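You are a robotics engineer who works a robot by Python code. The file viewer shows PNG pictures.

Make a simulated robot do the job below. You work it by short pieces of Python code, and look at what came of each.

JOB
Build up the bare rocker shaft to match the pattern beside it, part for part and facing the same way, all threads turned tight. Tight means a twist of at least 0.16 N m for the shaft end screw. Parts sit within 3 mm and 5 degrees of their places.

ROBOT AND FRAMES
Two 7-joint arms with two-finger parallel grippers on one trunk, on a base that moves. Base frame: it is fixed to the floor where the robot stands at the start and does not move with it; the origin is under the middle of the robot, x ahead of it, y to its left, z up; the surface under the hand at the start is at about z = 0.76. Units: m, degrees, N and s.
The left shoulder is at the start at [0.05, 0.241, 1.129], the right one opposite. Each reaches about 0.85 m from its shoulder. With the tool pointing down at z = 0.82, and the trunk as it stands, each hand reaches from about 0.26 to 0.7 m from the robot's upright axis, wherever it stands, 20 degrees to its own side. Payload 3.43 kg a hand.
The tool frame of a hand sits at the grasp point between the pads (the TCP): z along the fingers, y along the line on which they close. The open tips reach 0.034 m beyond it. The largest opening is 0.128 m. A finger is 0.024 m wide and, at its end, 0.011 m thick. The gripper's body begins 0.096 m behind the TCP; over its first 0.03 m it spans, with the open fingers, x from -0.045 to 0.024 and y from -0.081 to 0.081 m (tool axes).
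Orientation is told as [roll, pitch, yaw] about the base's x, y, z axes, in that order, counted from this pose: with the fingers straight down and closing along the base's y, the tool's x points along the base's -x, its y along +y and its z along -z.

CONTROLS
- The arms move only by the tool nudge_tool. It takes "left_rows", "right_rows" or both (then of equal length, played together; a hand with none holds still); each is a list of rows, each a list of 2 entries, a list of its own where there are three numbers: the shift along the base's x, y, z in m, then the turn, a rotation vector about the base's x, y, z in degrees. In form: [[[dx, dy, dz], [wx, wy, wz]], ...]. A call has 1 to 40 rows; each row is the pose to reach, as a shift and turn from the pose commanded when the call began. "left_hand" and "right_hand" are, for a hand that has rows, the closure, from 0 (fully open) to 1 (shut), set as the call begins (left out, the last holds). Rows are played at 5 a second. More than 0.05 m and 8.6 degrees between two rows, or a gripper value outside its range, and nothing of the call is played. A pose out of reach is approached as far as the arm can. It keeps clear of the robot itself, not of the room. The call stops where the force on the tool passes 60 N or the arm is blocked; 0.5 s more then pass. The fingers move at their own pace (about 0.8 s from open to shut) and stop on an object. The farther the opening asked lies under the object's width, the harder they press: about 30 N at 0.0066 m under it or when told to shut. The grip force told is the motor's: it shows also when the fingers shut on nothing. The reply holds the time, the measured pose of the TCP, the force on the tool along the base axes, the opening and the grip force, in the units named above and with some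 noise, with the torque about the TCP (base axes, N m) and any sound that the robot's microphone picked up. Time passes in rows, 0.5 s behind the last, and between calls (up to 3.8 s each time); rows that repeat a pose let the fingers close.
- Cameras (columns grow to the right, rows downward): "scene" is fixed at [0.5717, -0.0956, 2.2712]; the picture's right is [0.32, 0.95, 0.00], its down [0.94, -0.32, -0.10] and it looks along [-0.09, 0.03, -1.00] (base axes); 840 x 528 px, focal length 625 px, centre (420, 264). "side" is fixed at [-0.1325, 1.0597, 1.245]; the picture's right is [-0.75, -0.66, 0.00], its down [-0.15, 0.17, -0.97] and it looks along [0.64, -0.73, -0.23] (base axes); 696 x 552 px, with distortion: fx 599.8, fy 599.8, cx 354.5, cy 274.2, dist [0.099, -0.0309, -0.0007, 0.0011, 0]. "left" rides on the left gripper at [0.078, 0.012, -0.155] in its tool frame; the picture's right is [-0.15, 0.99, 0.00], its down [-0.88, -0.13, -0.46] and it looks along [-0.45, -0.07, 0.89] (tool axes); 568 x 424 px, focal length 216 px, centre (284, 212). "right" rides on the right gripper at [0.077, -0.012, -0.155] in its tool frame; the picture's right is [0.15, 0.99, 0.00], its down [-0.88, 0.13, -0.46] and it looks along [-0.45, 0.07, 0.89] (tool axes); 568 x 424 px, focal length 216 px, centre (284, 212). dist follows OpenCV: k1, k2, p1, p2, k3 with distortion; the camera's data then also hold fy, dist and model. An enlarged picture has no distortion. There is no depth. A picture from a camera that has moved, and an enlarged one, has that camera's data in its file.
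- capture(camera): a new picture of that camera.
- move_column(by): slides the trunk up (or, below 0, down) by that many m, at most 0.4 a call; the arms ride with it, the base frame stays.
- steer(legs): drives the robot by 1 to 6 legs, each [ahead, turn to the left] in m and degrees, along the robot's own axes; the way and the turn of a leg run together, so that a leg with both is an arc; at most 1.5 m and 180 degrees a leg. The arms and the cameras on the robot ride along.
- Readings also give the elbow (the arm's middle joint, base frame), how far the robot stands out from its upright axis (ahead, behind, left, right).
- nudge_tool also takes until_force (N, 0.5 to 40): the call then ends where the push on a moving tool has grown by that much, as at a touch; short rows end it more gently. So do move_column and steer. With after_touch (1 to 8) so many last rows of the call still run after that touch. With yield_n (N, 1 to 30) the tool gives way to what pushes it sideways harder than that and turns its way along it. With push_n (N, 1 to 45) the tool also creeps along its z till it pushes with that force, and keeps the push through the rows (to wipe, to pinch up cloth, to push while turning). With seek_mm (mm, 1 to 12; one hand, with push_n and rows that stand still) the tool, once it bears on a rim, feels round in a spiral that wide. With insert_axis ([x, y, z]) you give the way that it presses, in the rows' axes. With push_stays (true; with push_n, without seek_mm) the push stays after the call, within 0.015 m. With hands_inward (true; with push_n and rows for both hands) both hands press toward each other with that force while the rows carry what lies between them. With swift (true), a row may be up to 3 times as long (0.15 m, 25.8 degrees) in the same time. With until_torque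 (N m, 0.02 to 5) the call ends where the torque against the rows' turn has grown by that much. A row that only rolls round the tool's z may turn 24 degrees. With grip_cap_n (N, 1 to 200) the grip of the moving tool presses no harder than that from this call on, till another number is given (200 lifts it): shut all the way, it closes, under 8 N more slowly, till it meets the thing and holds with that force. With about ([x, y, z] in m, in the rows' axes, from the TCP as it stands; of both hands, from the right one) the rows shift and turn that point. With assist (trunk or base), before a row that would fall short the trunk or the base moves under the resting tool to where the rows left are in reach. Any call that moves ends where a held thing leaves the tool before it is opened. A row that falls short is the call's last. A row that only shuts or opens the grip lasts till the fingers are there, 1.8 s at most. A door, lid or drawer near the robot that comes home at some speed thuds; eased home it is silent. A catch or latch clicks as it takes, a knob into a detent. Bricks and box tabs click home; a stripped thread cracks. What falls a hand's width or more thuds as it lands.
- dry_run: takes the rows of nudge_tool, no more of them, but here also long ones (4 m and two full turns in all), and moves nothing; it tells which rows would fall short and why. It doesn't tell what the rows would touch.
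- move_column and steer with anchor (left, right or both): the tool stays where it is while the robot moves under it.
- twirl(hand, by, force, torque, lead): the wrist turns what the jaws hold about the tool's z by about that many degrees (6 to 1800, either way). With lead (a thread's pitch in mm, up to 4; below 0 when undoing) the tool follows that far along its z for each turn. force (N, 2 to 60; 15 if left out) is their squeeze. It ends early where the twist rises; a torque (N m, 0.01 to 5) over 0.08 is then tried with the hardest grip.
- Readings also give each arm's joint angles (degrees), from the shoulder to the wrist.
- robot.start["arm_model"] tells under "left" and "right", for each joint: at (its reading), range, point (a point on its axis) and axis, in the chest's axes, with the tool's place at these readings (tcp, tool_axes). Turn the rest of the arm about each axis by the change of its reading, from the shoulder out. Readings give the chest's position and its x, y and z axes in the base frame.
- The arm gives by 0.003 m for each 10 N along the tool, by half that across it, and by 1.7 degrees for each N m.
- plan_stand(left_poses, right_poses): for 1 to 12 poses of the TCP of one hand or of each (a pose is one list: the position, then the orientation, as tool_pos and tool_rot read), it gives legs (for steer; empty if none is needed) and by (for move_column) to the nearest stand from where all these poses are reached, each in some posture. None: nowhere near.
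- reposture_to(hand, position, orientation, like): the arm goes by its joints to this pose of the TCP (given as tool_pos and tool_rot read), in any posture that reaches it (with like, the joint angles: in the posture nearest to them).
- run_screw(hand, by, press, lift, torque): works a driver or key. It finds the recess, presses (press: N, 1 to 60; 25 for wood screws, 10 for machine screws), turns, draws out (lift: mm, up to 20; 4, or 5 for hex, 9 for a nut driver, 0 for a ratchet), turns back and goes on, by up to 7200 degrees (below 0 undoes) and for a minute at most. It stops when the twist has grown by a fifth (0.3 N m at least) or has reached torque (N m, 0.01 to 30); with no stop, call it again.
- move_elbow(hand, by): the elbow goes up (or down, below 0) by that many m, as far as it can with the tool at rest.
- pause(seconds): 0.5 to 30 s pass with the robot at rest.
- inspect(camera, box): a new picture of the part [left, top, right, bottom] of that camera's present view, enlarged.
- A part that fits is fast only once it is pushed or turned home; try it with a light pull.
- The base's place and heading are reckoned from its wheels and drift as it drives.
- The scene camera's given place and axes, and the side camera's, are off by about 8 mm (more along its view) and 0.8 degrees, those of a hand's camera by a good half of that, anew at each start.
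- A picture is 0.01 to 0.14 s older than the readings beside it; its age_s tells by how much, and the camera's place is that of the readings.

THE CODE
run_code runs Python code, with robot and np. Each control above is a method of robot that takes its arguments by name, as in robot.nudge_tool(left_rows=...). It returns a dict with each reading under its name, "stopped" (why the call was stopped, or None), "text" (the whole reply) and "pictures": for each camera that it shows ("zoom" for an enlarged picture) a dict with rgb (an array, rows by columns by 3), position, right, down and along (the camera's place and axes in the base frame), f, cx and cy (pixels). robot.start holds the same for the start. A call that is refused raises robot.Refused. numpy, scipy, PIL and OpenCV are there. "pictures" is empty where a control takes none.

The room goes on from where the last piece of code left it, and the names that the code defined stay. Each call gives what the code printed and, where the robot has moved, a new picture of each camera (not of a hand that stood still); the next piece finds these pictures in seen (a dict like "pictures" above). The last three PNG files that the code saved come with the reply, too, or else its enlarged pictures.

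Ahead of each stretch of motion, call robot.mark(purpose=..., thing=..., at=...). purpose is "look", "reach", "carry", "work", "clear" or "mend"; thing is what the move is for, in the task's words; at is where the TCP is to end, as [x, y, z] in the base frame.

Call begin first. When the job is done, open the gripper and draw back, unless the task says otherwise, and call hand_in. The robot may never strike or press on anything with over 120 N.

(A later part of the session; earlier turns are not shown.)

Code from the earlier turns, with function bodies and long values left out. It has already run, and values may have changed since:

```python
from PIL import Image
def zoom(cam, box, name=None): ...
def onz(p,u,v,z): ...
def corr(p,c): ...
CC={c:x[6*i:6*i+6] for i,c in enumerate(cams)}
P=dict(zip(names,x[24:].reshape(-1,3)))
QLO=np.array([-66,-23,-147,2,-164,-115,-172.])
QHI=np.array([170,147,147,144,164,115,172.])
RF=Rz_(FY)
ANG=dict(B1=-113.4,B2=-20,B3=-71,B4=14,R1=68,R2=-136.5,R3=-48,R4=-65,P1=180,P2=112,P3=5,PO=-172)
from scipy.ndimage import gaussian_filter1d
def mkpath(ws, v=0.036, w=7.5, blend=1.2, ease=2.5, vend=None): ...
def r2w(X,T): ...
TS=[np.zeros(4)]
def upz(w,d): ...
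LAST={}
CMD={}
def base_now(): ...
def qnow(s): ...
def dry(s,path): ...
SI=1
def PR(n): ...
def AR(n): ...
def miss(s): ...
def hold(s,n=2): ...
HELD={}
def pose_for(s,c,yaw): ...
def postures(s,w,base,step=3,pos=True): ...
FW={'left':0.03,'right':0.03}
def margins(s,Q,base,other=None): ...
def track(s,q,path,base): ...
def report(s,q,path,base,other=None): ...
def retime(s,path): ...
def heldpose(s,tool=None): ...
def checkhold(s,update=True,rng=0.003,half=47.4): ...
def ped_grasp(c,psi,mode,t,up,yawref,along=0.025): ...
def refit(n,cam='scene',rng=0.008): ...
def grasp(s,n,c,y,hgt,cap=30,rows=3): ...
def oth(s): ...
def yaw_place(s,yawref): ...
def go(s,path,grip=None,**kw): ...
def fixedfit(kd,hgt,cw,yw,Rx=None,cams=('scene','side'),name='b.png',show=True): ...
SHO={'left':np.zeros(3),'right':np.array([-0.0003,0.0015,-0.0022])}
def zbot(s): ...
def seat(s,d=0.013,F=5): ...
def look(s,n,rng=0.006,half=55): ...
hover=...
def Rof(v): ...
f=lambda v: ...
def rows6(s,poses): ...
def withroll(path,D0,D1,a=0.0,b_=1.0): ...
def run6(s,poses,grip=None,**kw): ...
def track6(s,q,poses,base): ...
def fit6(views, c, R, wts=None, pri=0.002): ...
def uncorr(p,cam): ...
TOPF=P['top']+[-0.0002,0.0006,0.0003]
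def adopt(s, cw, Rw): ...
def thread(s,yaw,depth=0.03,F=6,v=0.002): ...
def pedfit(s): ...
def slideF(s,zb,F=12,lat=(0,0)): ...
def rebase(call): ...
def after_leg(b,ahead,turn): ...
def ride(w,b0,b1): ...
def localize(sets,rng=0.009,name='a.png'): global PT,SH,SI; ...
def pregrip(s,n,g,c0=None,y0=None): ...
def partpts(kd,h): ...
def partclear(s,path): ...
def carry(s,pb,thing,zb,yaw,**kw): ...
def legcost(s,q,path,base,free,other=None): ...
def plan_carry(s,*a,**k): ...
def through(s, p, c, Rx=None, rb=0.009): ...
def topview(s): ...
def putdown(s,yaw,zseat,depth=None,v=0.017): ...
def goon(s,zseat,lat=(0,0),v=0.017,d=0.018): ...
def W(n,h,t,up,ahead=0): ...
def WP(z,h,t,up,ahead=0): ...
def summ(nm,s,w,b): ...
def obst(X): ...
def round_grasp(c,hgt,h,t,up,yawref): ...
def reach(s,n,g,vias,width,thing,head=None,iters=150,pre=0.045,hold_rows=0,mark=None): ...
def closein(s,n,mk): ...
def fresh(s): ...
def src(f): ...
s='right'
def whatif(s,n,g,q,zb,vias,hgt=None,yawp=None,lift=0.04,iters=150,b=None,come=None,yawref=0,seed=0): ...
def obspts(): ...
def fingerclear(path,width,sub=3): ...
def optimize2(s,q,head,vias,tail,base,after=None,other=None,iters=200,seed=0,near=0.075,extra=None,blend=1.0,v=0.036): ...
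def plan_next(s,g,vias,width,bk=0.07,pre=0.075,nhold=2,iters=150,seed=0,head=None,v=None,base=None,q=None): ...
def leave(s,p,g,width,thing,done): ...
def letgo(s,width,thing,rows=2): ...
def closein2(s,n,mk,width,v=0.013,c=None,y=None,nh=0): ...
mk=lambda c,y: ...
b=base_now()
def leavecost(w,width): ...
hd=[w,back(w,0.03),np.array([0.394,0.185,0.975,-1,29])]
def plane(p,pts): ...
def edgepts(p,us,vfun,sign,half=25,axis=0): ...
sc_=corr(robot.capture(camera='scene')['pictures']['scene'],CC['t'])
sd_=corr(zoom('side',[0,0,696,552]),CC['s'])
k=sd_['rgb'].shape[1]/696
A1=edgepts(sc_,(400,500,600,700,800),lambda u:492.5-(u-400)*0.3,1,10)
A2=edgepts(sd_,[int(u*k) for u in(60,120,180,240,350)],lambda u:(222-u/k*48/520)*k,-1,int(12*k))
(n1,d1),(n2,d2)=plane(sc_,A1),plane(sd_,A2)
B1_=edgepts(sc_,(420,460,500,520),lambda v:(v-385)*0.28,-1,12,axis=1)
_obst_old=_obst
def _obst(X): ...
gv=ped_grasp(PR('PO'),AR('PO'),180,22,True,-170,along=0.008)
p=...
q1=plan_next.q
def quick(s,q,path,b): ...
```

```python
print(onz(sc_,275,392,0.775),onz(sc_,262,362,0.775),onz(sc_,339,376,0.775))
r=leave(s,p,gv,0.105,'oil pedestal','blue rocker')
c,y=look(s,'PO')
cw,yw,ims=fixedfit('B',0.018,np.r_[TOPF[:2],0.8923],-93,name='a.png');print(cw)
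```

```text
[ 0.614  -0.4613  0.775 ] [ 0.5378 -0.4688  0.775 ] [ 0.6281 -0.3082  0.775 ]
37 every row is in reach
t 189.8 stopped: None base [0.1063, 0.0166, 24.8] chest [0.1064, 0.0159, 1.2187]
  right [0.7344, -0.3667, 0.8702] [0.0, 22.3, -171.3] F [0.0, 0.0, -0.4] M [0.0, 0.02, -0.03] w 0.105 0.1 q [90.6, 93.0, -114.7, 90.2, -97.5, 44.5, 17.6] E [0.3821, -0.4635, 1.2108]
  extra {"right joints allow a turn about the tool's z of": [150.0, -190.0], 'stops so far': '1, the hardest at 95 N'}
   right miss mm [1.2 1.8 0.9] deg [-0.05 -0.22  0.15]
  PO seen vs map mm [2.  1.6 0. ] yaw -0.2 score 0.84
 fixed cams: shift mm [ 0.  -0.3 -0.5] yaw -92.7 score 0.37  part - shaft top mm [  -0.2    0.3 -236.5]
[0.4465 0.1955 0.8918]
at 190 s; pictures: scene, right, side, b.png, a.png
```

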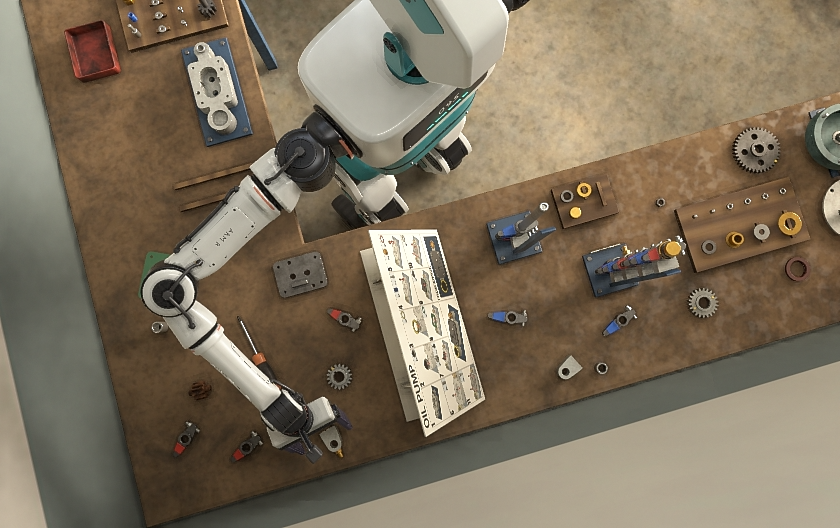

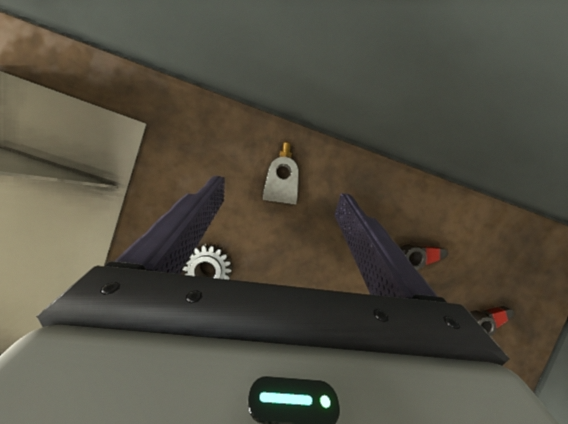

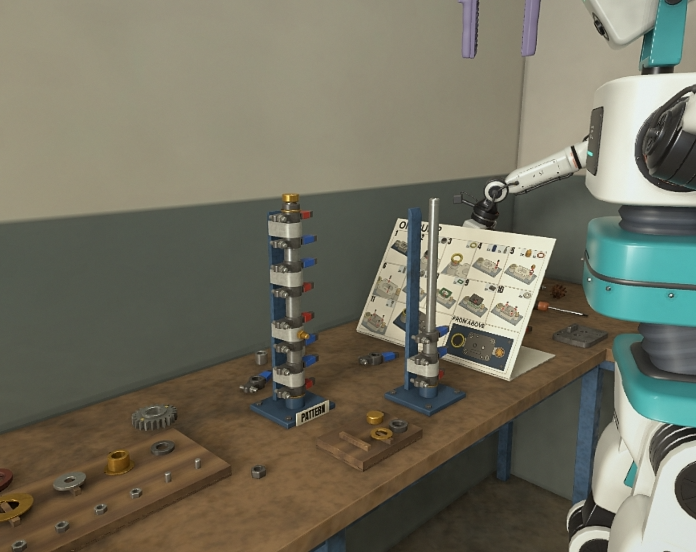

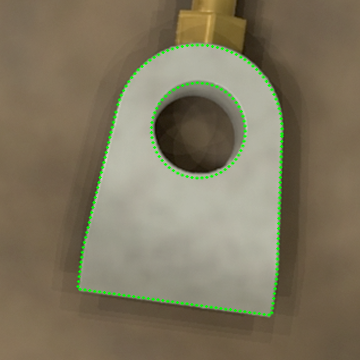

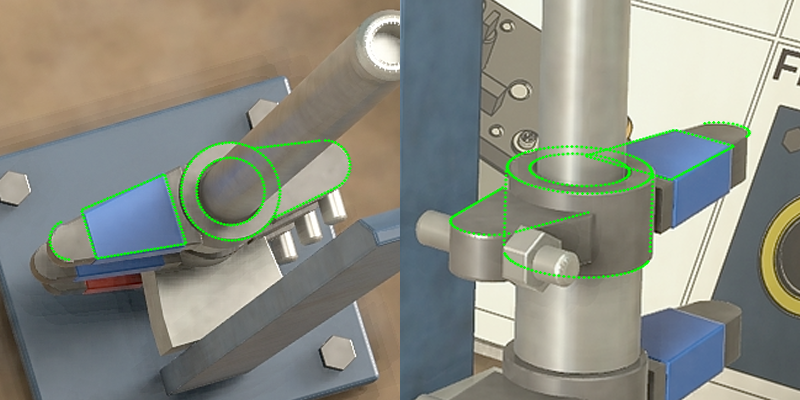

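```python
mk=lambda c,y:ped_grasp(c,y,180,22,True,-170,along=0.008)
c,y=closein2(s,'PO',mk,0.06,c=c,y=y,v=0.016)
```

```text
n=9 err 0.0006 jm [ 80.  54.  26.  55.  67.  71. 154.] dq 3 end [  82.   80. -121.   76.  -87.   31.   14.] E [ 0.44 -0.43  1.2 ] {'f_table': (0.0, 7), 'h_wall': (0.035, 7)}
9 rows
t 191.7 stopped: None base [0.1063, 0.0166, 24.8] chest [0.1064, 0.0161, 1.2236]
  right [0.7605, -0.3646, 0.799] [0.0, 22.3, -171.3] F [-0.2, -0.4, -0.2] M [-0.01, -0.02, -0.02] w 0.0599 0.1 q [79.8, 80.1, -119.3, 75.4, -87.1, 29.8, 13.7] E [0.4404, -0.4262, 1.201]
  extra {"right joints allow a turn about the tool's z of": [160.0, -180.0], 'stops so far': '1, the hardest at 95 N'}
   right miss mm [-1.5 -0.8  1.4] deg [-0.   -0.25  0.4 ]
 seen vs planned mm [-0.3 -0.3  0. ] yaw 0.2 score 0.76  hand off (along, closing, up) [2.3 1.4 0.7] [ 0.4 -0.2]
at 192 s; pictures: scene, right, side, a.png
```

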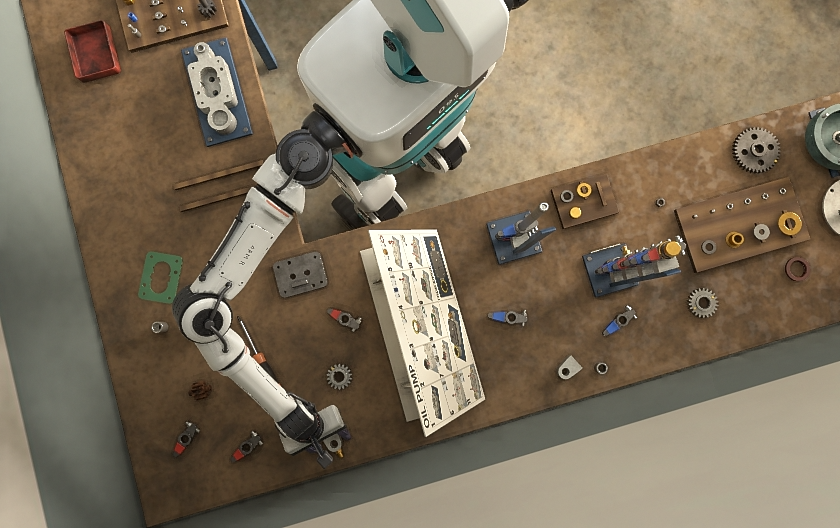

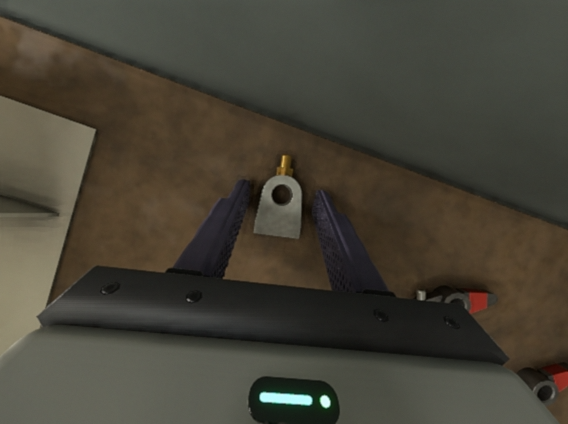

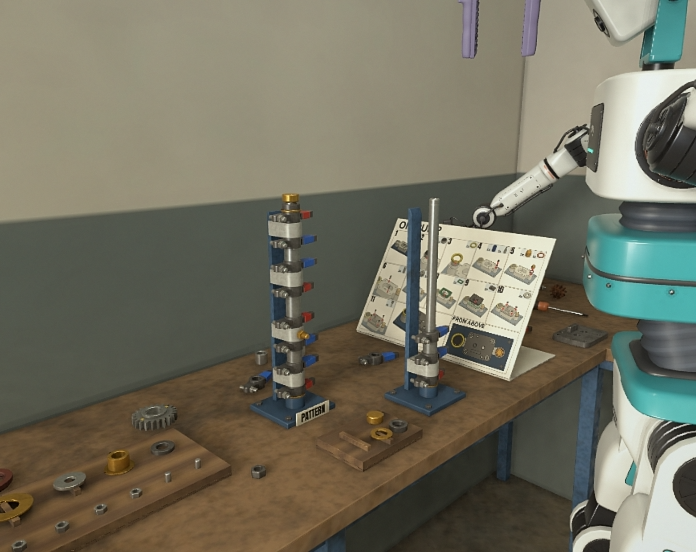

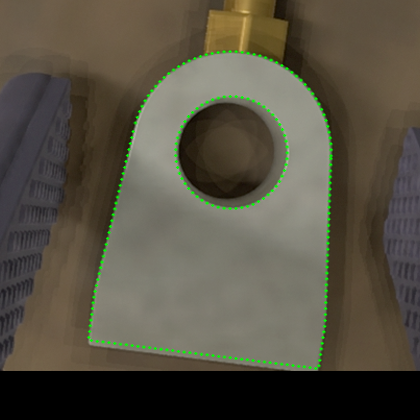

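```python
grasp(s,'PO',c,y,0.024,cap=200)
c0,R0=heldpose(s);w=CMD[s]['w'].copy()
cc=np.r_[0.652,-0.388,c0[2]];g2=pose_for(s,cc,-60+HELD[s]['dyaw'])
p=mkpath([w,upz(w,0.022)+[-0.008,0,0,3,0],upz(g2,0.022)-[0,0,0,4,0],upz(g2,0.005)],w=8,v=[0.012,0.03,0.01],blend=0.9);p=retime(s,p)
print(p.round(3));report(s,qnow(s),p,base_now(),oth(s));d=dry(s,p);print(d)
if d.startswith('every') and 0.03<LAST['right_grip_width']<0.042:
    robot.mark(purpose='carry',thing='oil pedestal',at=g2[:3].round(4).tolist())
    r=go(s,p);checkhold(s,False,half=55);print(zbot(s),c0[2]-0.024)
    r=seat(s,0.011,F=5)
```

```text
t 193.1 stopped: None base [0.1063, 0.0166, 24.8] chest [0.1063, 0.016, 1.2236]
  right [0.7603, -0.365, 0.7991] [0.0, 22.3, -171.7] F [1.8, -1.3, -0.7] M [0.0, -0.05, 0.01] w 0.0379 30.3 q [79.7, 80.2, -119.3, 75.5, -87.5, 29.7, 14.4] E [0.439, -0.4294, 1.203]
  extra {"right joints allow a turn about the tool's z of": [160.0, -180.0], 'stops so far': '1, the hardest at 95 N'}
   right miss mm [ 0.6 -1.7  1.4] deg [ 0.   -0.18  0.01]
 on closing moved mm [ 2.4 -1.7  0. ] turn 0.7 score 0.70
 cl mm [ 8.  -0.5 20.3] tau -22.18 dyaw -0.90
[[   0.761   -0.363    0.801 -171.448  -22.   ]
 [   0.759   -0.363    0.807 -170.349  -22.001]
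 [   0.754   -0.364    0.815 -167.68   -22.003]
 [   0.749   -0.366    0.819 -162.636  -22.011]
 [   0.742   -0.368    0.821 -155.715  -22.023]
 [   0.735   -0.371    0.821 -148.189  -22.035]
 [   0.728   -0.373    0.821 -140.587  -22.048]
 [   0.721   -0.376    0.821 -132.982  -22.062]
 [   0.715   -0.379    0.821 -125.377  -22.075]
 [   0.708   -0.382    0.821 -117.772  -22.088]
 [   0.701   -0.385    0.821 -110.167  -22.101]
 [   0.694   -0.387    0.822 -102.562  -22.114]
 [   0.687   -0.39     0.822  -94.957  -22.127]
 [   0.68    -0.393    0.822  -87.353  -22.14 ]
 [   0.673   -0.396    0.822  -79.784  -22.153]
 [   0.667   -0.398    0.821  -72.562  -22.165]
 [   0.662   -0.4      0.818  -66.697  -22.174]
 [   0.66    -0.401    0.812  -63.054  -22.178]
 [   0.66    -0.401    0.807  -61.407  -22.178]
 [   0.66    -0.401    0.805  -60.905  -22.179]]
 n=20 err 0.0006 jm [88. 60. 28. 45. 77. 43. 34.] dq 15 end [  71.   75. -115.   47.  -43.   72. -138.] E [ 0.46 -0.41  1.18] {'f_table': (0.003, 0), 'h_wall': (0.036, 0)}
every row is in reach
t 197.4 stopped: None base [0.1063, 0.0166, 24.8] chest [0.1061, 0.0152, 1.2232]
  right [0.6588, -0.4017, 0.8054] [0.2, 22.4, -60.7] F [-0.2, -0.1, -1.0] M [0.03, 0.0, 0.0] w 0.0381 29.5 q [71.1, 75.1, -115.6, 46.9, -42.4, 71.6, -138.8] E [0.4569, -0.4113, 1.1851]
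  extra {"right joints allow a turn about the tool's z of": [310.0, -30.0], 'stops so far': '1, the hardest at 95 N'}
   right miss mm [-0.5 -2.1  1.5] deg [ 0.19 -0.01  0.01]
 in hand: shift mm [0.1 0.1 0. ] turn -0.3 score 0.74 lean deg [ 0.01 -0.18]
0.7667702655565575 0.7602486607620371
t 199.0 stopped: stopped in row 5 (right hand): the force on the tool changed by as much as was asked; the commanded pose now lies on the row's line, as far along as the tool got base [0.1063, 0.0166, 24.8] chest [0.106, 0.0154, 1.2231]
  right [0.6595, -0.4016, 0.7997] [0.0, 22.3, -60.8] F [-0.3, 0.4, 0.0] M [-0.04, 0.04, 0.0] w 0.0381 29.8 q [69.7, 74.3, -115.3, 45.8, -41.5, 71.3, -139.4] E [0.4589, -0.4098, 1.1793]
  extra {"right joints allow a turn about the tool's z of": [310.0, -30.0], 'stops so far': '1, the hardest at 95 N'}
   right miss mm [ 0.1 -1.8  5.4] deg [ 0.11  0.03 -0.02]
 bottom at 0.7597 yaw -60.0
at 199 s; pictures: scene, right, side, a.png
```

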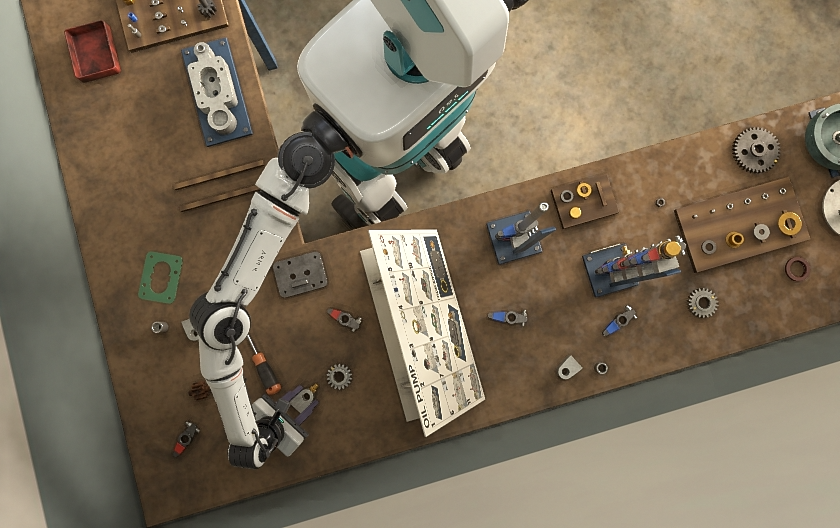

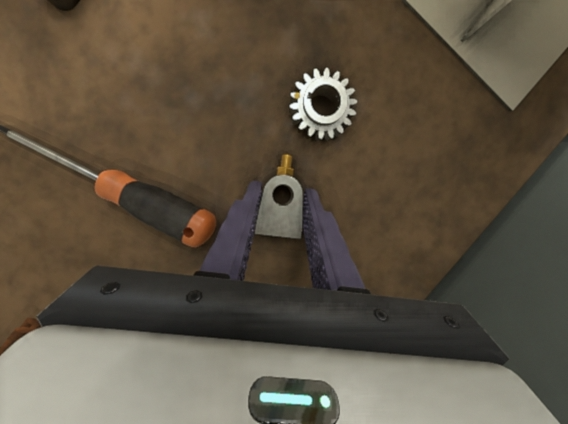

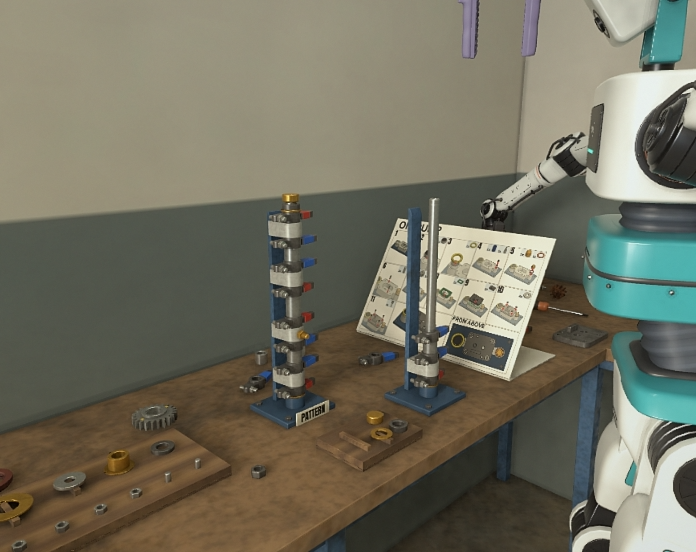

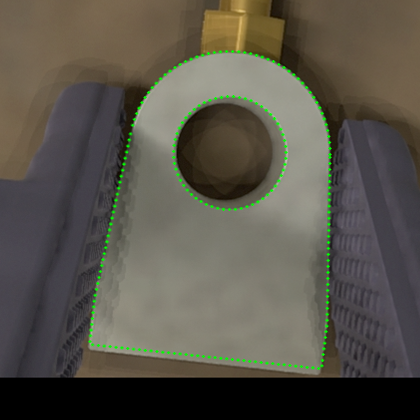

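```python
cf,yf,Rx,_=checkhold(s,False,half=55);cf[2]=PR('PO')[2];P['PO']=r2w(cf,TS[SI]);ANG['PO']=yf+np.degrees(TS[SI][3])
g3=ped_grasp(cf,yf,0,39,False,-60,along=-0.007);w=CMD[s]['w'].copy();m=miss(s);m[3:]=0
mid=(w+g3)/2+[0,0,0.005,0,0]
p=np.r_[hold(s,2),mkpath([w,mid,g3-0.5*m],w=7.5,ease=2)];p=np.r_[p,p[-1:]];print(p.round(4))
report(s,qnow(s),p,base_now(),oth(s));d=dry(s,p);print(d)
if d.startswith('every'):
    robot.mark(purpose='reach',thing='oil pedestal',at=g3[:3].round(4).tolist())
    r=go(s,p,0.054);c,y=pregrip(s,'PO',g3,cf,yf)
```

```text
in hand: shift mm [ 0.1  0.1 -0. ] turn -0.3 score 0.74 lean deg [ 0.05 -0.1 ]
[[  0.6597  -0.4009   0.7994 -60.9047 -22.1786]
 [  0.6597  -0.4009   0.7994 -60.9047 -22.1786]
 [  0.6593  -0.4001   0.7996 -60.889  -20.4452]
 [  0.6578  -0.3978   0.8003 -60.8425 -15.313 ]
 [  0.656   -0.3947   0.8011 -60.7809  -8.5154]
 [  0.6541  -0.3916   0.8018 -60.7193  -1.7178]
 [  0.6522  -0.3885   0.8022 -60.6577   5.0799]
 [  0.6503  -0.3853   0.8019 -60.5961  11.8775]
 [  0.6484  -0.382    0.8011 -60.5345  18.6751]
 [  0.6465  -0.3788   0.7999 -60.4729  25.4727]
 [  0.6446  -0.3755   0.7986 -60.4113  32.2704]
 [  0.6432  -0.373    0.7976 -60.3654  37.3346]
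 [  0.6428  -0.3722   0.7972 -60.3503  39.    ]
 [  0.6428  -0.3722   0.7972 -60.3503  39.    ]]
 n=14 err 0.0006 jm [86. 59. 22. 39. 21. 43. 33.] dq 14 end [  78.   77. -125.  105. -143.   72.  -40.] E [ 0.45 -0.42  1.19] {'a_board': (0.038, 12), 'h_board': (0.035, 12), 'f_table': (0.001, 2)}
every row is in reach
t 202.3 stopped: None base [0.1063, 0.0166, 24.8] chest [0.1051, 0.0152, 1.228]
  right [0.6427, -0.3722, 0.7969] [0.0, -39.0, -60.2] F [-0.8, -0.1, 0.1] M [0.01, -0.02, 0.01] w 0.054 0.1 q [73.9, 77.2, -121.4, 104.4, -143.9, 72.3, -40.4] E [0.4461, -0.42, 1.1945]
  extra {"right joints allow a turn about the tool's z of": [210.0, -130.0], 'stops so far': '1, the hardest at 95 N'}
   right miss mm [-0.2 -0.2 -0.6] deg [0.01 0.   0.08]
 seen vs planned mm [-1.1  2.4  0. ] yaw -0.2 score 0.69  hand off (along, closing, up) [ 1.9 -0.2 -0.6] [ 0.1 -0. ]
at 202 s; pictures: scene, right, side, a.png
```

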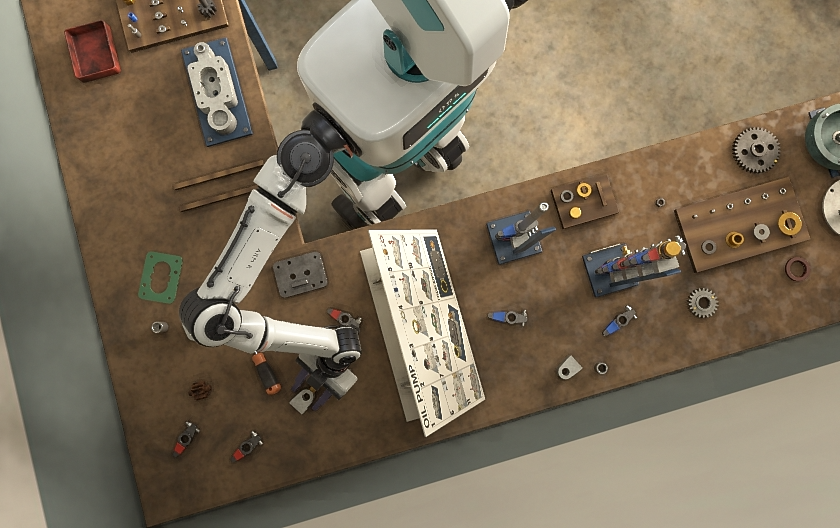

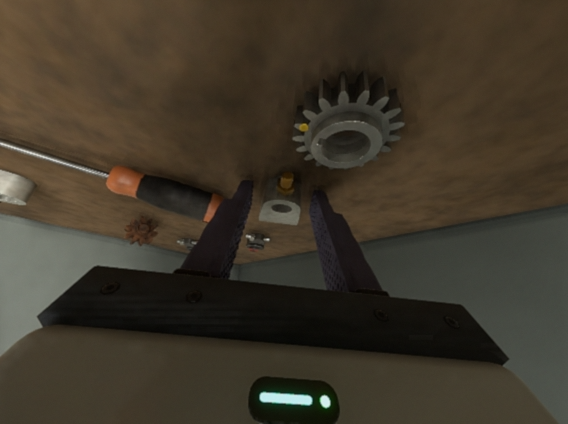

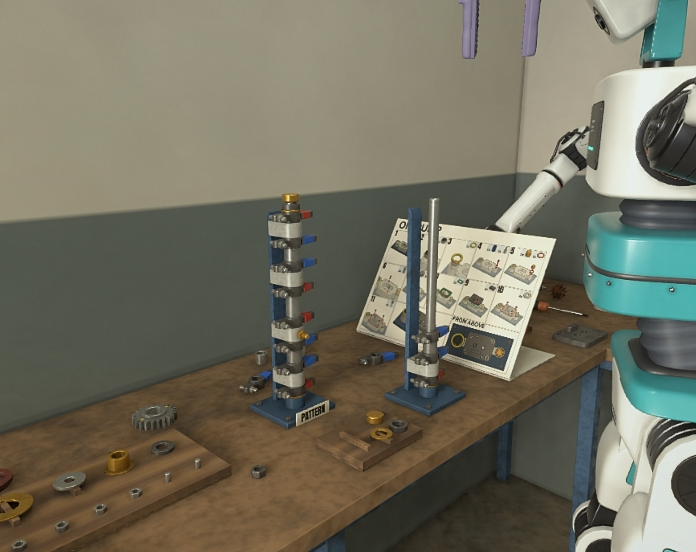

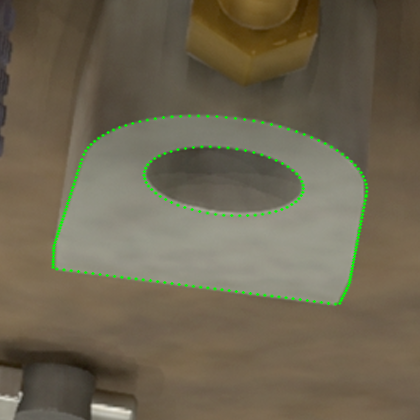

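```python
grasp(s,'PO',c,y,0.024,cap=200)
refit('PO');FW[s]=0.025
yaw=yaw_place(s,0);print(yaw)
for V in ([[0.66,-0.34,1.07,-40,39],[0.57,-0.05,1.20,-14,39]],[[0.67,-0.36,1.06,-45,39],[0.60,-0.08,1.19,-20,39]]):
    pb,bot=plan_carry(s,yaw,0.893,V,iters=0);partclear(s,pb)
pb,bot=plan_carry(s,yaw,0.893,V,iters=200);partclear(s,pb)
Q,E=track(s,qnow(s),pb,base_now());print(np.c_[pb.round(3),Q.round(0)])
```

```text
t 203.5 stopped: None base [0.1063, 0.0166, 24.8] chest [0.105, 0.0152, 1.228]
  right [0.6429, -0.3721, 0.797] [0.0, -38.9, -60.2] F [-0.1, 0.6, 0.5] M [0.01, 0.0, 0.0] w 0.0352 30.0 q [74.0, 77.2, -121.4, 104.4, -143.9, 72.3, -40.4] E [0.4461, -0.42, 1.1945]
  extra {"right joints allow a turn about the tool's z of": [210.0, -130.0], 'stops so far': '1, the hardest at 95 N'}
   right miss mm [-0.1 -0.1 -0.3] deg [0.04 0.   0.08]
 on closing moved mm [-0.1 -0.2  0. ] turn -0.3 score 0.69
 cl mm [-5.5 -0.2 20.7] tau 38.97 dyaw 0.52
  PO scene moved mm [-2.  -0.5  0. ] yaw -60.7 score 0.85
-2.0469451928286446
 cost 14.7 [[0.66, -0.34, 1.07, -40.0, 39.0], [0.57, -0.05, 1.2, -14.0, 39.0]]
 n=28 err 0.0005 jm [46. 17. 26.  6. 20.  0. 85.] dq 7 end [122.  -6. -87. 103. -88. 110. -49.] E [ 0.47 -0.03  1.39] {'f_shaft': (0.018, 27), 'a_board': (0.041, 0), 'h_board': (0.038, 0), 'f_table': (0.01, 0), 'h_self': (0.04, 27)}
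 n=10 err 0.0007 jm [ 49.   7.  30.  36.  54.   6. 123.] dq 4 end [  99.  -16. -117.  104. -110.   93.  -30.] E [0.47 0.03 1.26] {'h_shaft': (0.036, 7), 'f_shaft': (-0.001, 7), 'f_post': (0.003, 9), 'a_self': (0.039, 9), 'h_self': (0.04, 1)}
 lowest near the shaft 0.000
 part clearance {'shaft': (0.014, 27), 'post': (0.032, 27)}
 cost 14.7 [[0.67, -0.36, 1.06, -45.0, 39.0], [0.6, -0.08, 1.19, -20.0, 39.0]]
 n=29 err 0.0004 jm [47. 17. 26.  9. 20.  0. 86.] dq 7 end [122.  -6. -87. 103. -88. 110. -49.] E [ 0.47 -0.03  1.39] {'f_shaft': (0.018, 28), 'a_board': (0.041, 0), 'h_board': (0.038, 0), 'f_table': (0.01, 0), 'h_self': (0.04, 28)}
 n=10 err 0.0007 jm [ 49.   7.  30.  36.  54.   6. 123.] dq 4 end [  99.  -16. -117.  104. -110.   93.  -30.] E [0.47 0.03 1.26] {'h_shaft': (0.036, 7), 'f_shaft': (-0.001, 7), 'f_post': (0.003, 9), 'a_self': (0.039, 9), 'h_self': (0.04, 1)}
 lowest near the shaft 0.000
 part clearance {'shaft': (0.014, 28), 'post': (0.032, 28)}
 cost 11.2 [[0.7, -0.327, 0.966, -29.32, 21.584], [0.663, -0.165, 1.152, 3.225, 16.57]]
 n=29 err 0.0007 jm [46. 17. 26. 18. 20.  5. 52.] dq 12 end [123.  -6. -88. 103. -87. 108. -49.] E [ 0.46 -0.03  1.4 ] {'f_shaft': (0.018, 28), 'a_board': (0.042, 0), 'h_board': (0.039, 0), 'f_table': (0.009, 0), 'h_self': (0.04, 28)}
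 n=10 err 0.0007 jm [ 47.   7.  29.  36.  55.   7. 123.] dq 4 end [ 100.  -16. -118.  104. -109.   91.  -30.] E [0.47 0.03 1.27] {'h_shaft': (0.036, 7), 'f_shaft': (-0.001, 7), 'f_post': (0.003, 9), 'a_self': (0.037, 9), 'h_self': (0.04, 1)}
 lowest near the shaft 0.000
 part clearance {'shaft': (0.014, 28), 'post': (0.032, 28), 'board': (0.049, 12)}
[[   0.644   -0.372    0.804  -59.891   38.742   75.      78.    -121.     105.    -144.      73.     -42.   ]
 [   0.646   -0.369    0.823  -58.375   37.892   77.      81.    -120.     108.    -143.      74.     -46.   ]
 [   0.653   -0.364    0.851  -54.95    35.969   81.      85.    -118.     111.    -141.      74.     -54.   ]
 [   0.662   -0.357    0.879  -49.827   33.096   85.      89.    -115.     113.    -137.      74.     -65.   ]
 [   0.673   -0.348    0.906  -43.843   29.764   89.      92.    -112.     114.    -131.      73.     -78.   ]
 [   0.683   -0.338    0.932  -37.712   26.469   92.      94.    -108.     113.    -124.      74.     -90.   ]
 [   0.691   -0.325    0.958  -31.867   23.679   95.      94.    -105.     112.    -118.      76.    -100.   ]
 [   0.693   -0.308    0.984  -26.543   21.73    97.      93.    -102.     112.    -113.      79.    -107.   ]
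 [   0.69    -0.288    1.01   -21.687   20.534  100.      92.     -99.     113.    -109.      83.    -111.   ]
 [   0.686   -0.266    1.036  -17.064   19.713  102.      90.     -96.     114.    -106.      87.    -114.   ]
 [   0.681   -0.243    1.062  -12.509   18.997  105.      88.     -94.     115.    -102.      91.    -116.   ]
 [   0.675   -0.221    1.088   -8.011   18.322  107.      85.     -92.     115.     -99.      95.    -118.   ]
 [   0.669   -0.198    1.112   -3.776   17.79   109.      81.     -90.     115.     -95.      98.    -120.   ]
 [   0.661   -0.174    1.134   -0.364   17.701  111.      78.     -88.     115.     -92.     100.    -119.   ]
 [   0.649   -0.148    1.149    1.609   18.385  112.      74.     -87.     116.     -90.     102.    -116.   ]
 [   0.633   -0.121    1.159    2.178   19.825  114.      70.     -86.     119.     -89.     103.    -110.   ]
 [   0.615   -0.092    1.166    1.982   21.676  115.      66.     -85.     122.     -88.     103.    -103.   ]
 [   0.597   -0.063    1.171    1.554   23.652  116.      60.     -85.     125.     -88.     104.     -95.   ]
 [   0.578   -0.034    1.177    1.088   25.649  117.      54.     -85.     126.     -87.     105.     -87.   ]
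 [   0.56    -0.006    1.183    0.617   27.647  118.      47.     -84.     126.     -87.     106.     -79.   ]
 [   0.541    0.023    1.188    0.147   29.646  119.      40.     -84.     125.     -86.     107.     -72.   ]
 [   0.522    0.052    1.194   -0.323   31.644  120.      32.     -84.     124.     -85.     107.     -66.   ]
 [   0.504    0.081    1.199   -0.791   33.63   122.      24.     -85.     121.     -85.     108.     -61.   ]
 [   0.485    0.11     1.204   -1.24    35.539  123.      17.     -85.     117.     -85.     109.     -57.   ]
 [   0.467    0.138    1.206   -1.625   37.176  124.      10.     -85.     113.     -85.     110.     -55.   ]
 [   0.451    0.164    1.203   -1.885   38.277  124.       3.     -86.     108.     -85.     110.     -52.   ]
 [   0.437    0.186    1.192   -2.003   38.782  124.      -2.     -87.     105.     -86.     109.     -51.   ]
 [   0.43     0.197    1.182   -2.038   38.93   123.      -5.     -88.     103.     -87.     108.     -50.   ]
 [   0.428    0.2      1.179   -2.047   38.967  123.      -6.     -88.     103.     -87.     108.     -49.   ]]
at 204 s; pictures: scene, right, side, a.png
```

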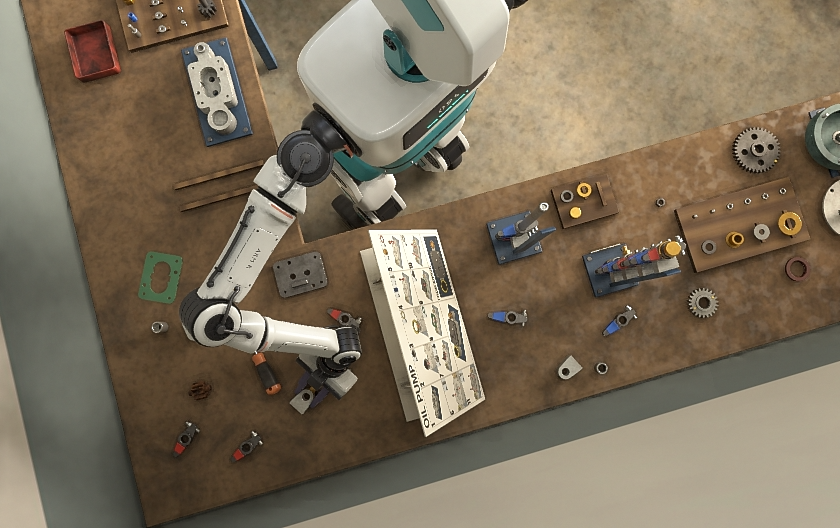

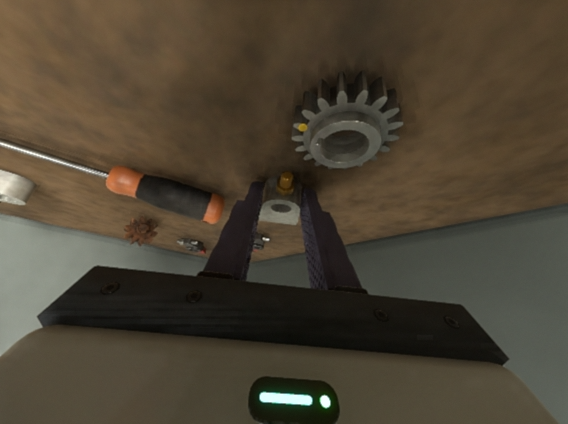

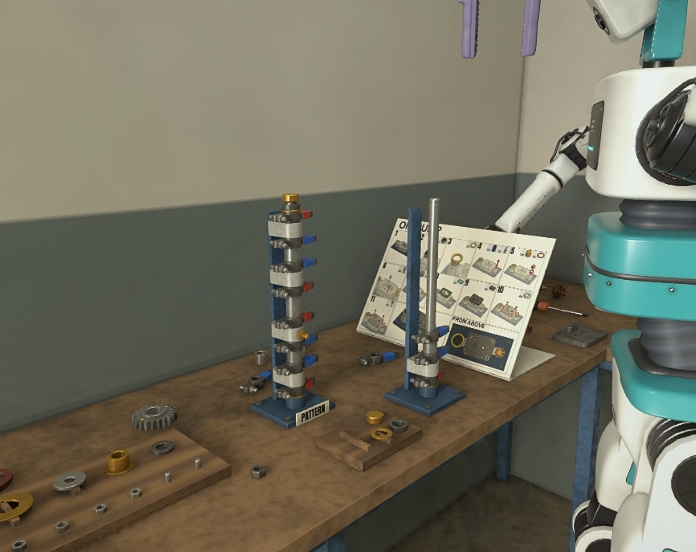

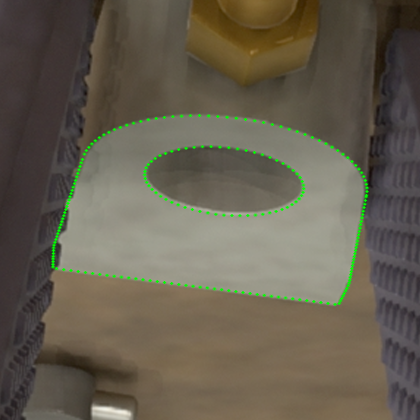

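```python
r=carry(s,pb,'oil pedestal',0.893,yaw)
o1,o2=hover(s)
import shutil;shutil.copy('a.png','b.png')
c6,R6=pedfit(s)
```

```text
part clearance {'shaft': (0.014, 28), 'post': (0.032, 28), 'board': (0.049, 12)}
every row is in reach
t 209.8 stopped: None base [0.1063, 0.0166, 24.8] chest [0.1056, 0.016, 1.2239]
  right [0.4268, 0.2001, 1.1794] [-0.2, -39.0, -1.9] F [0.5, 0.1, -1.0] M [0.01, 0.03, -0.02] w 0.0352 29.7 q [134.0, -5.7, -95.3, 102.7, -78.4, 98.1, -51.0] E [0.4315, -0.0414, 1.434]
  extra {"right joints allow a turn about the tool's z of": [170.0, -120.0], 'stops so far': '1, the hardest at 95 N'}
   right miss mm [-1.7 -0.4 -0.2] deg [ 0.05 -0.12  0.08]
 in hand: shift mm [-0.  0. -0.] turn 0.4 score 0.69 lean deg [-0.12 -0.04]
 fixed cams: shift mm [1.3 0.7 1.3] yaw -2.3 score 0.56  part - shaft top mm [-0.3  0.4 37.3]
 arm offset by fixed cams mm [-1.9 -0.2 -0.6]  in-hand yaw (world) -2.3
 arm offset by hand cam mm [-1.   0.6 -0.6] score 0.59
 top - shaft [-0.1 -0.3 37.4] bottom [-0.2 -0.4 13.4] lean [0.41 0.21] yaw -2.2 score 0.74
at 210 s; pictures: scene, right, side, b.png, a.png
```

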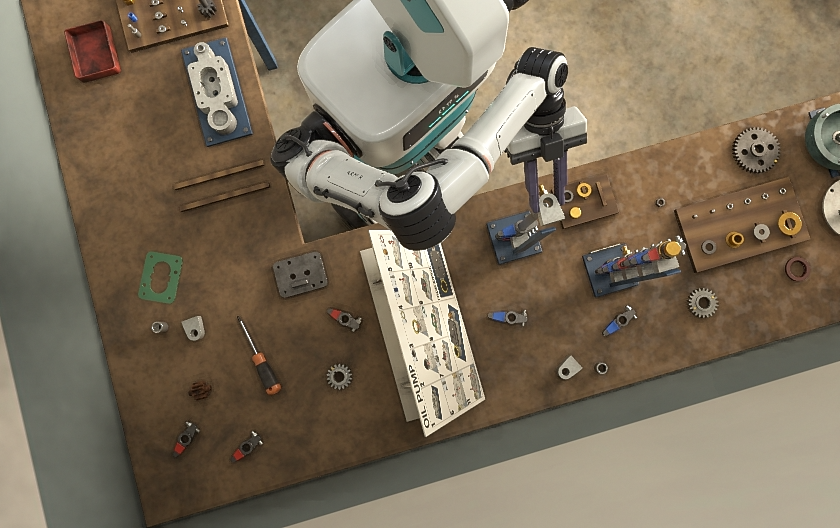

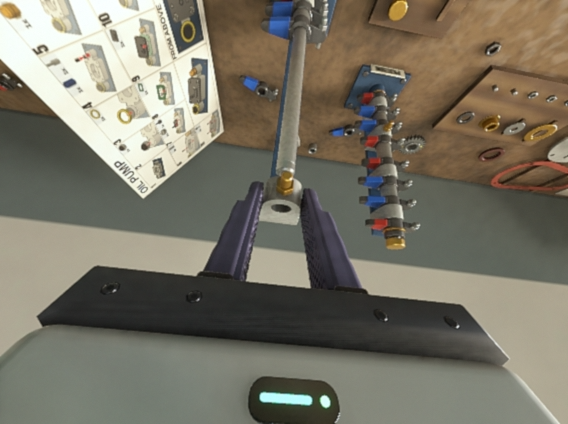

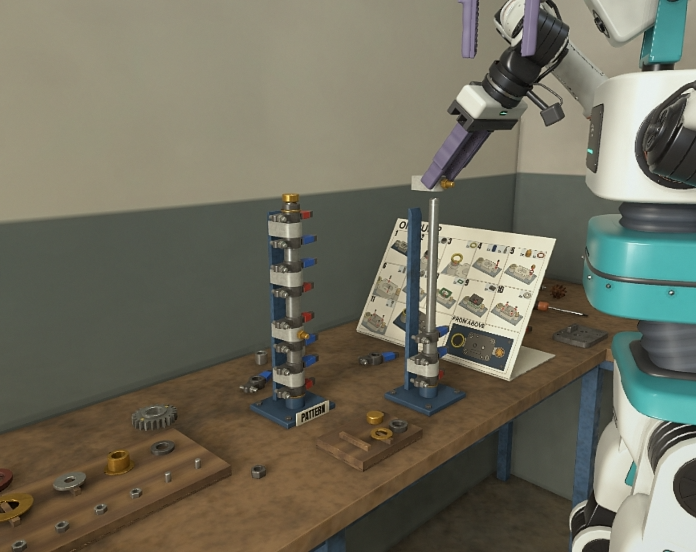

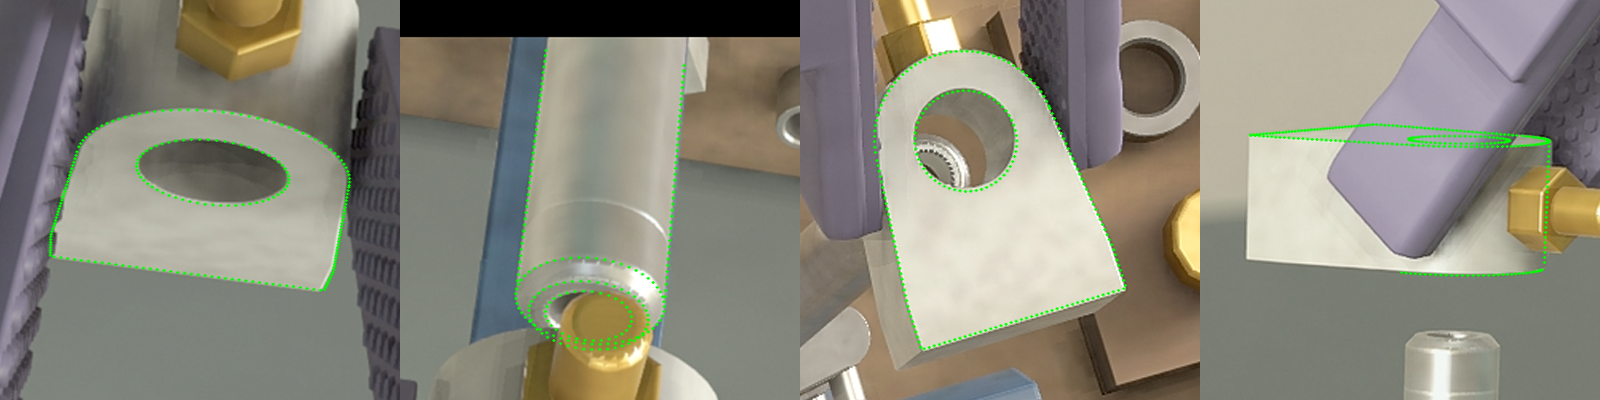

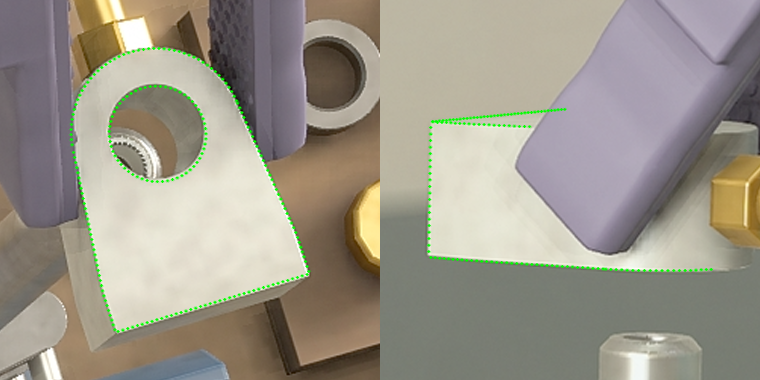

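```python
SHO[s]=np.array([-0.002,0.0,-0.0006]);yaw=yaw_place(s,0);print(yaw)
r=thread(s,yaw,depth=0.036,F=7)
c6,R6=pedfit(s)
```

```text
-2.4226302676948137
t 213.9 stopped: None base [0.1063, 0.0166, 24.8] chest [0.1056, 0.016, 1.2239]
  right [0.4273, 0.1999, 1.1285] [0.0, -39.0, -2.4] F [-0.5, -0.1, -1.8] M [-0.02, 0.04, -0.02] w 0.0352 30.1 q [130.1, -8.1, -99.5, 105.8, -82.0, 94.5, -45.2] E [0.4362, -0.0278, 1.4162]
  extra {"right joints allow a turn about the tool's z of": [220.0, -120.0], 'stops so far': '1, the hardest at 95 N'}
   right miss mm [-1.3  0.6 -0.7] deg [ 0.04 -0.16  0.  ]
 bottom - shaft top mm [  0.5   1.  -36.5] yaw -2.6
 top - shaft [  0.7   0.1 -11.9] bottom [  0.2   0.  -35.9] lean [1.08 0.1 ] yaw -2.6 score 0.72
at 214 s; pictures: scene, right, side, a.png
```

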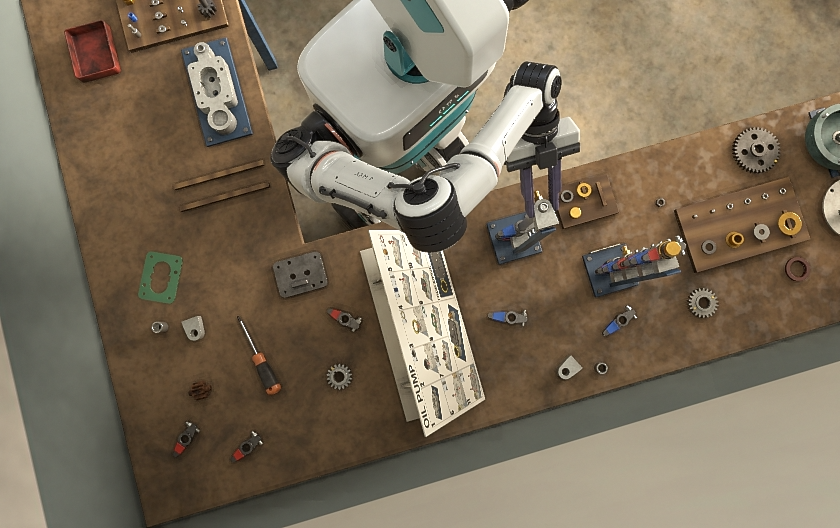

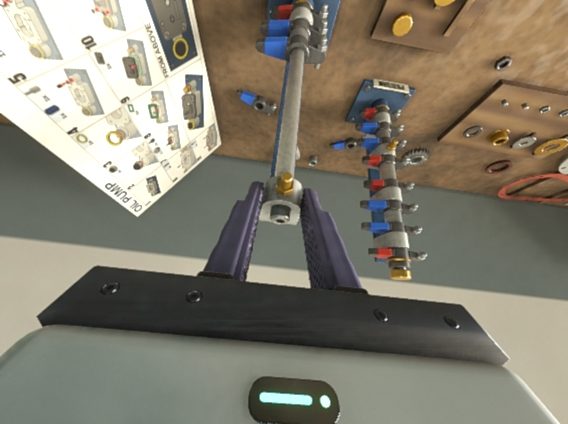

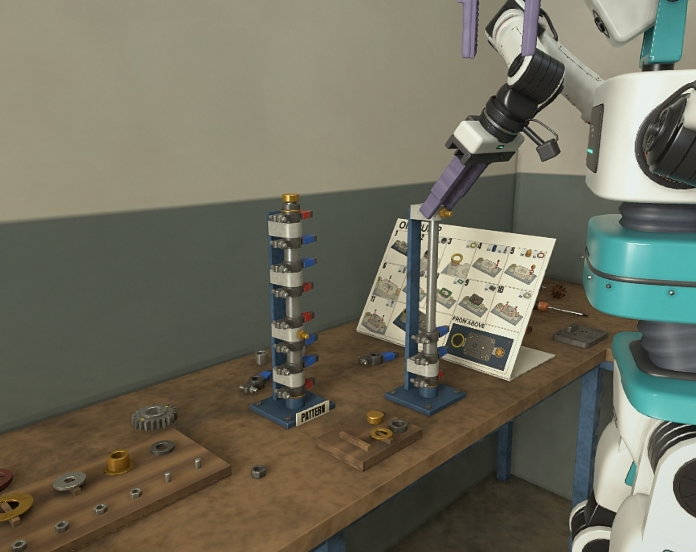

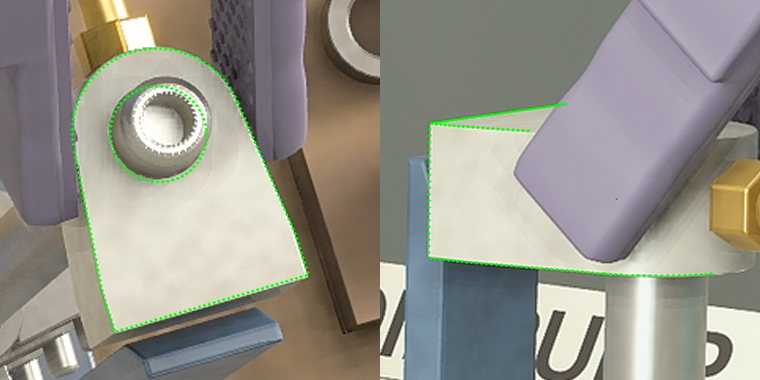

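```python
r=slideF(s,0.893-0.0006-0.005,F=9,lat=(-0.0008,0))
c6,R6=pedfit(s);print(c6)
```

```text
t 223.0 stopped: stopped in row 11 (right hand): the force on the tool changed by as much as was asked; the commanded pose now lies on the row's line, as far along as the tool got base [0.1063, 0.0166, 24.8] chest [0.1058, 0.016, 1.2238]
  right [0.4272, 0.1999, 0.9297] [0.5, -39.3, -2.5] F [1.8, 0.5, 1.0] M [-0.02, -0.08, 0.0] w 0.0352 29.8 q [101.2, -16.8, -117.4, 105.0, -108.0, 91.6, -28.6] E [0.4675, 0.0367, 1.2735]
  extra {"right joints allow a turn about the tool's z of": [210.0, -20.0], 'stops so far': '1, the hardest at 95 N'}
   right miss mm [-1.5 -0.4  4.9] deg [ 0.41 -0.47  0.07]
 bottom at 0.8931
 top - shaft [   0.1   -0.4 -212.4] bottom [  -0.    -0.1 -236.4] lean [ 0.33 -0.52] yaw -2.5 score 0.51
[0.4466 0.1954 0.9162]
at 223 s; pictures: scene, right, side, a.png
```

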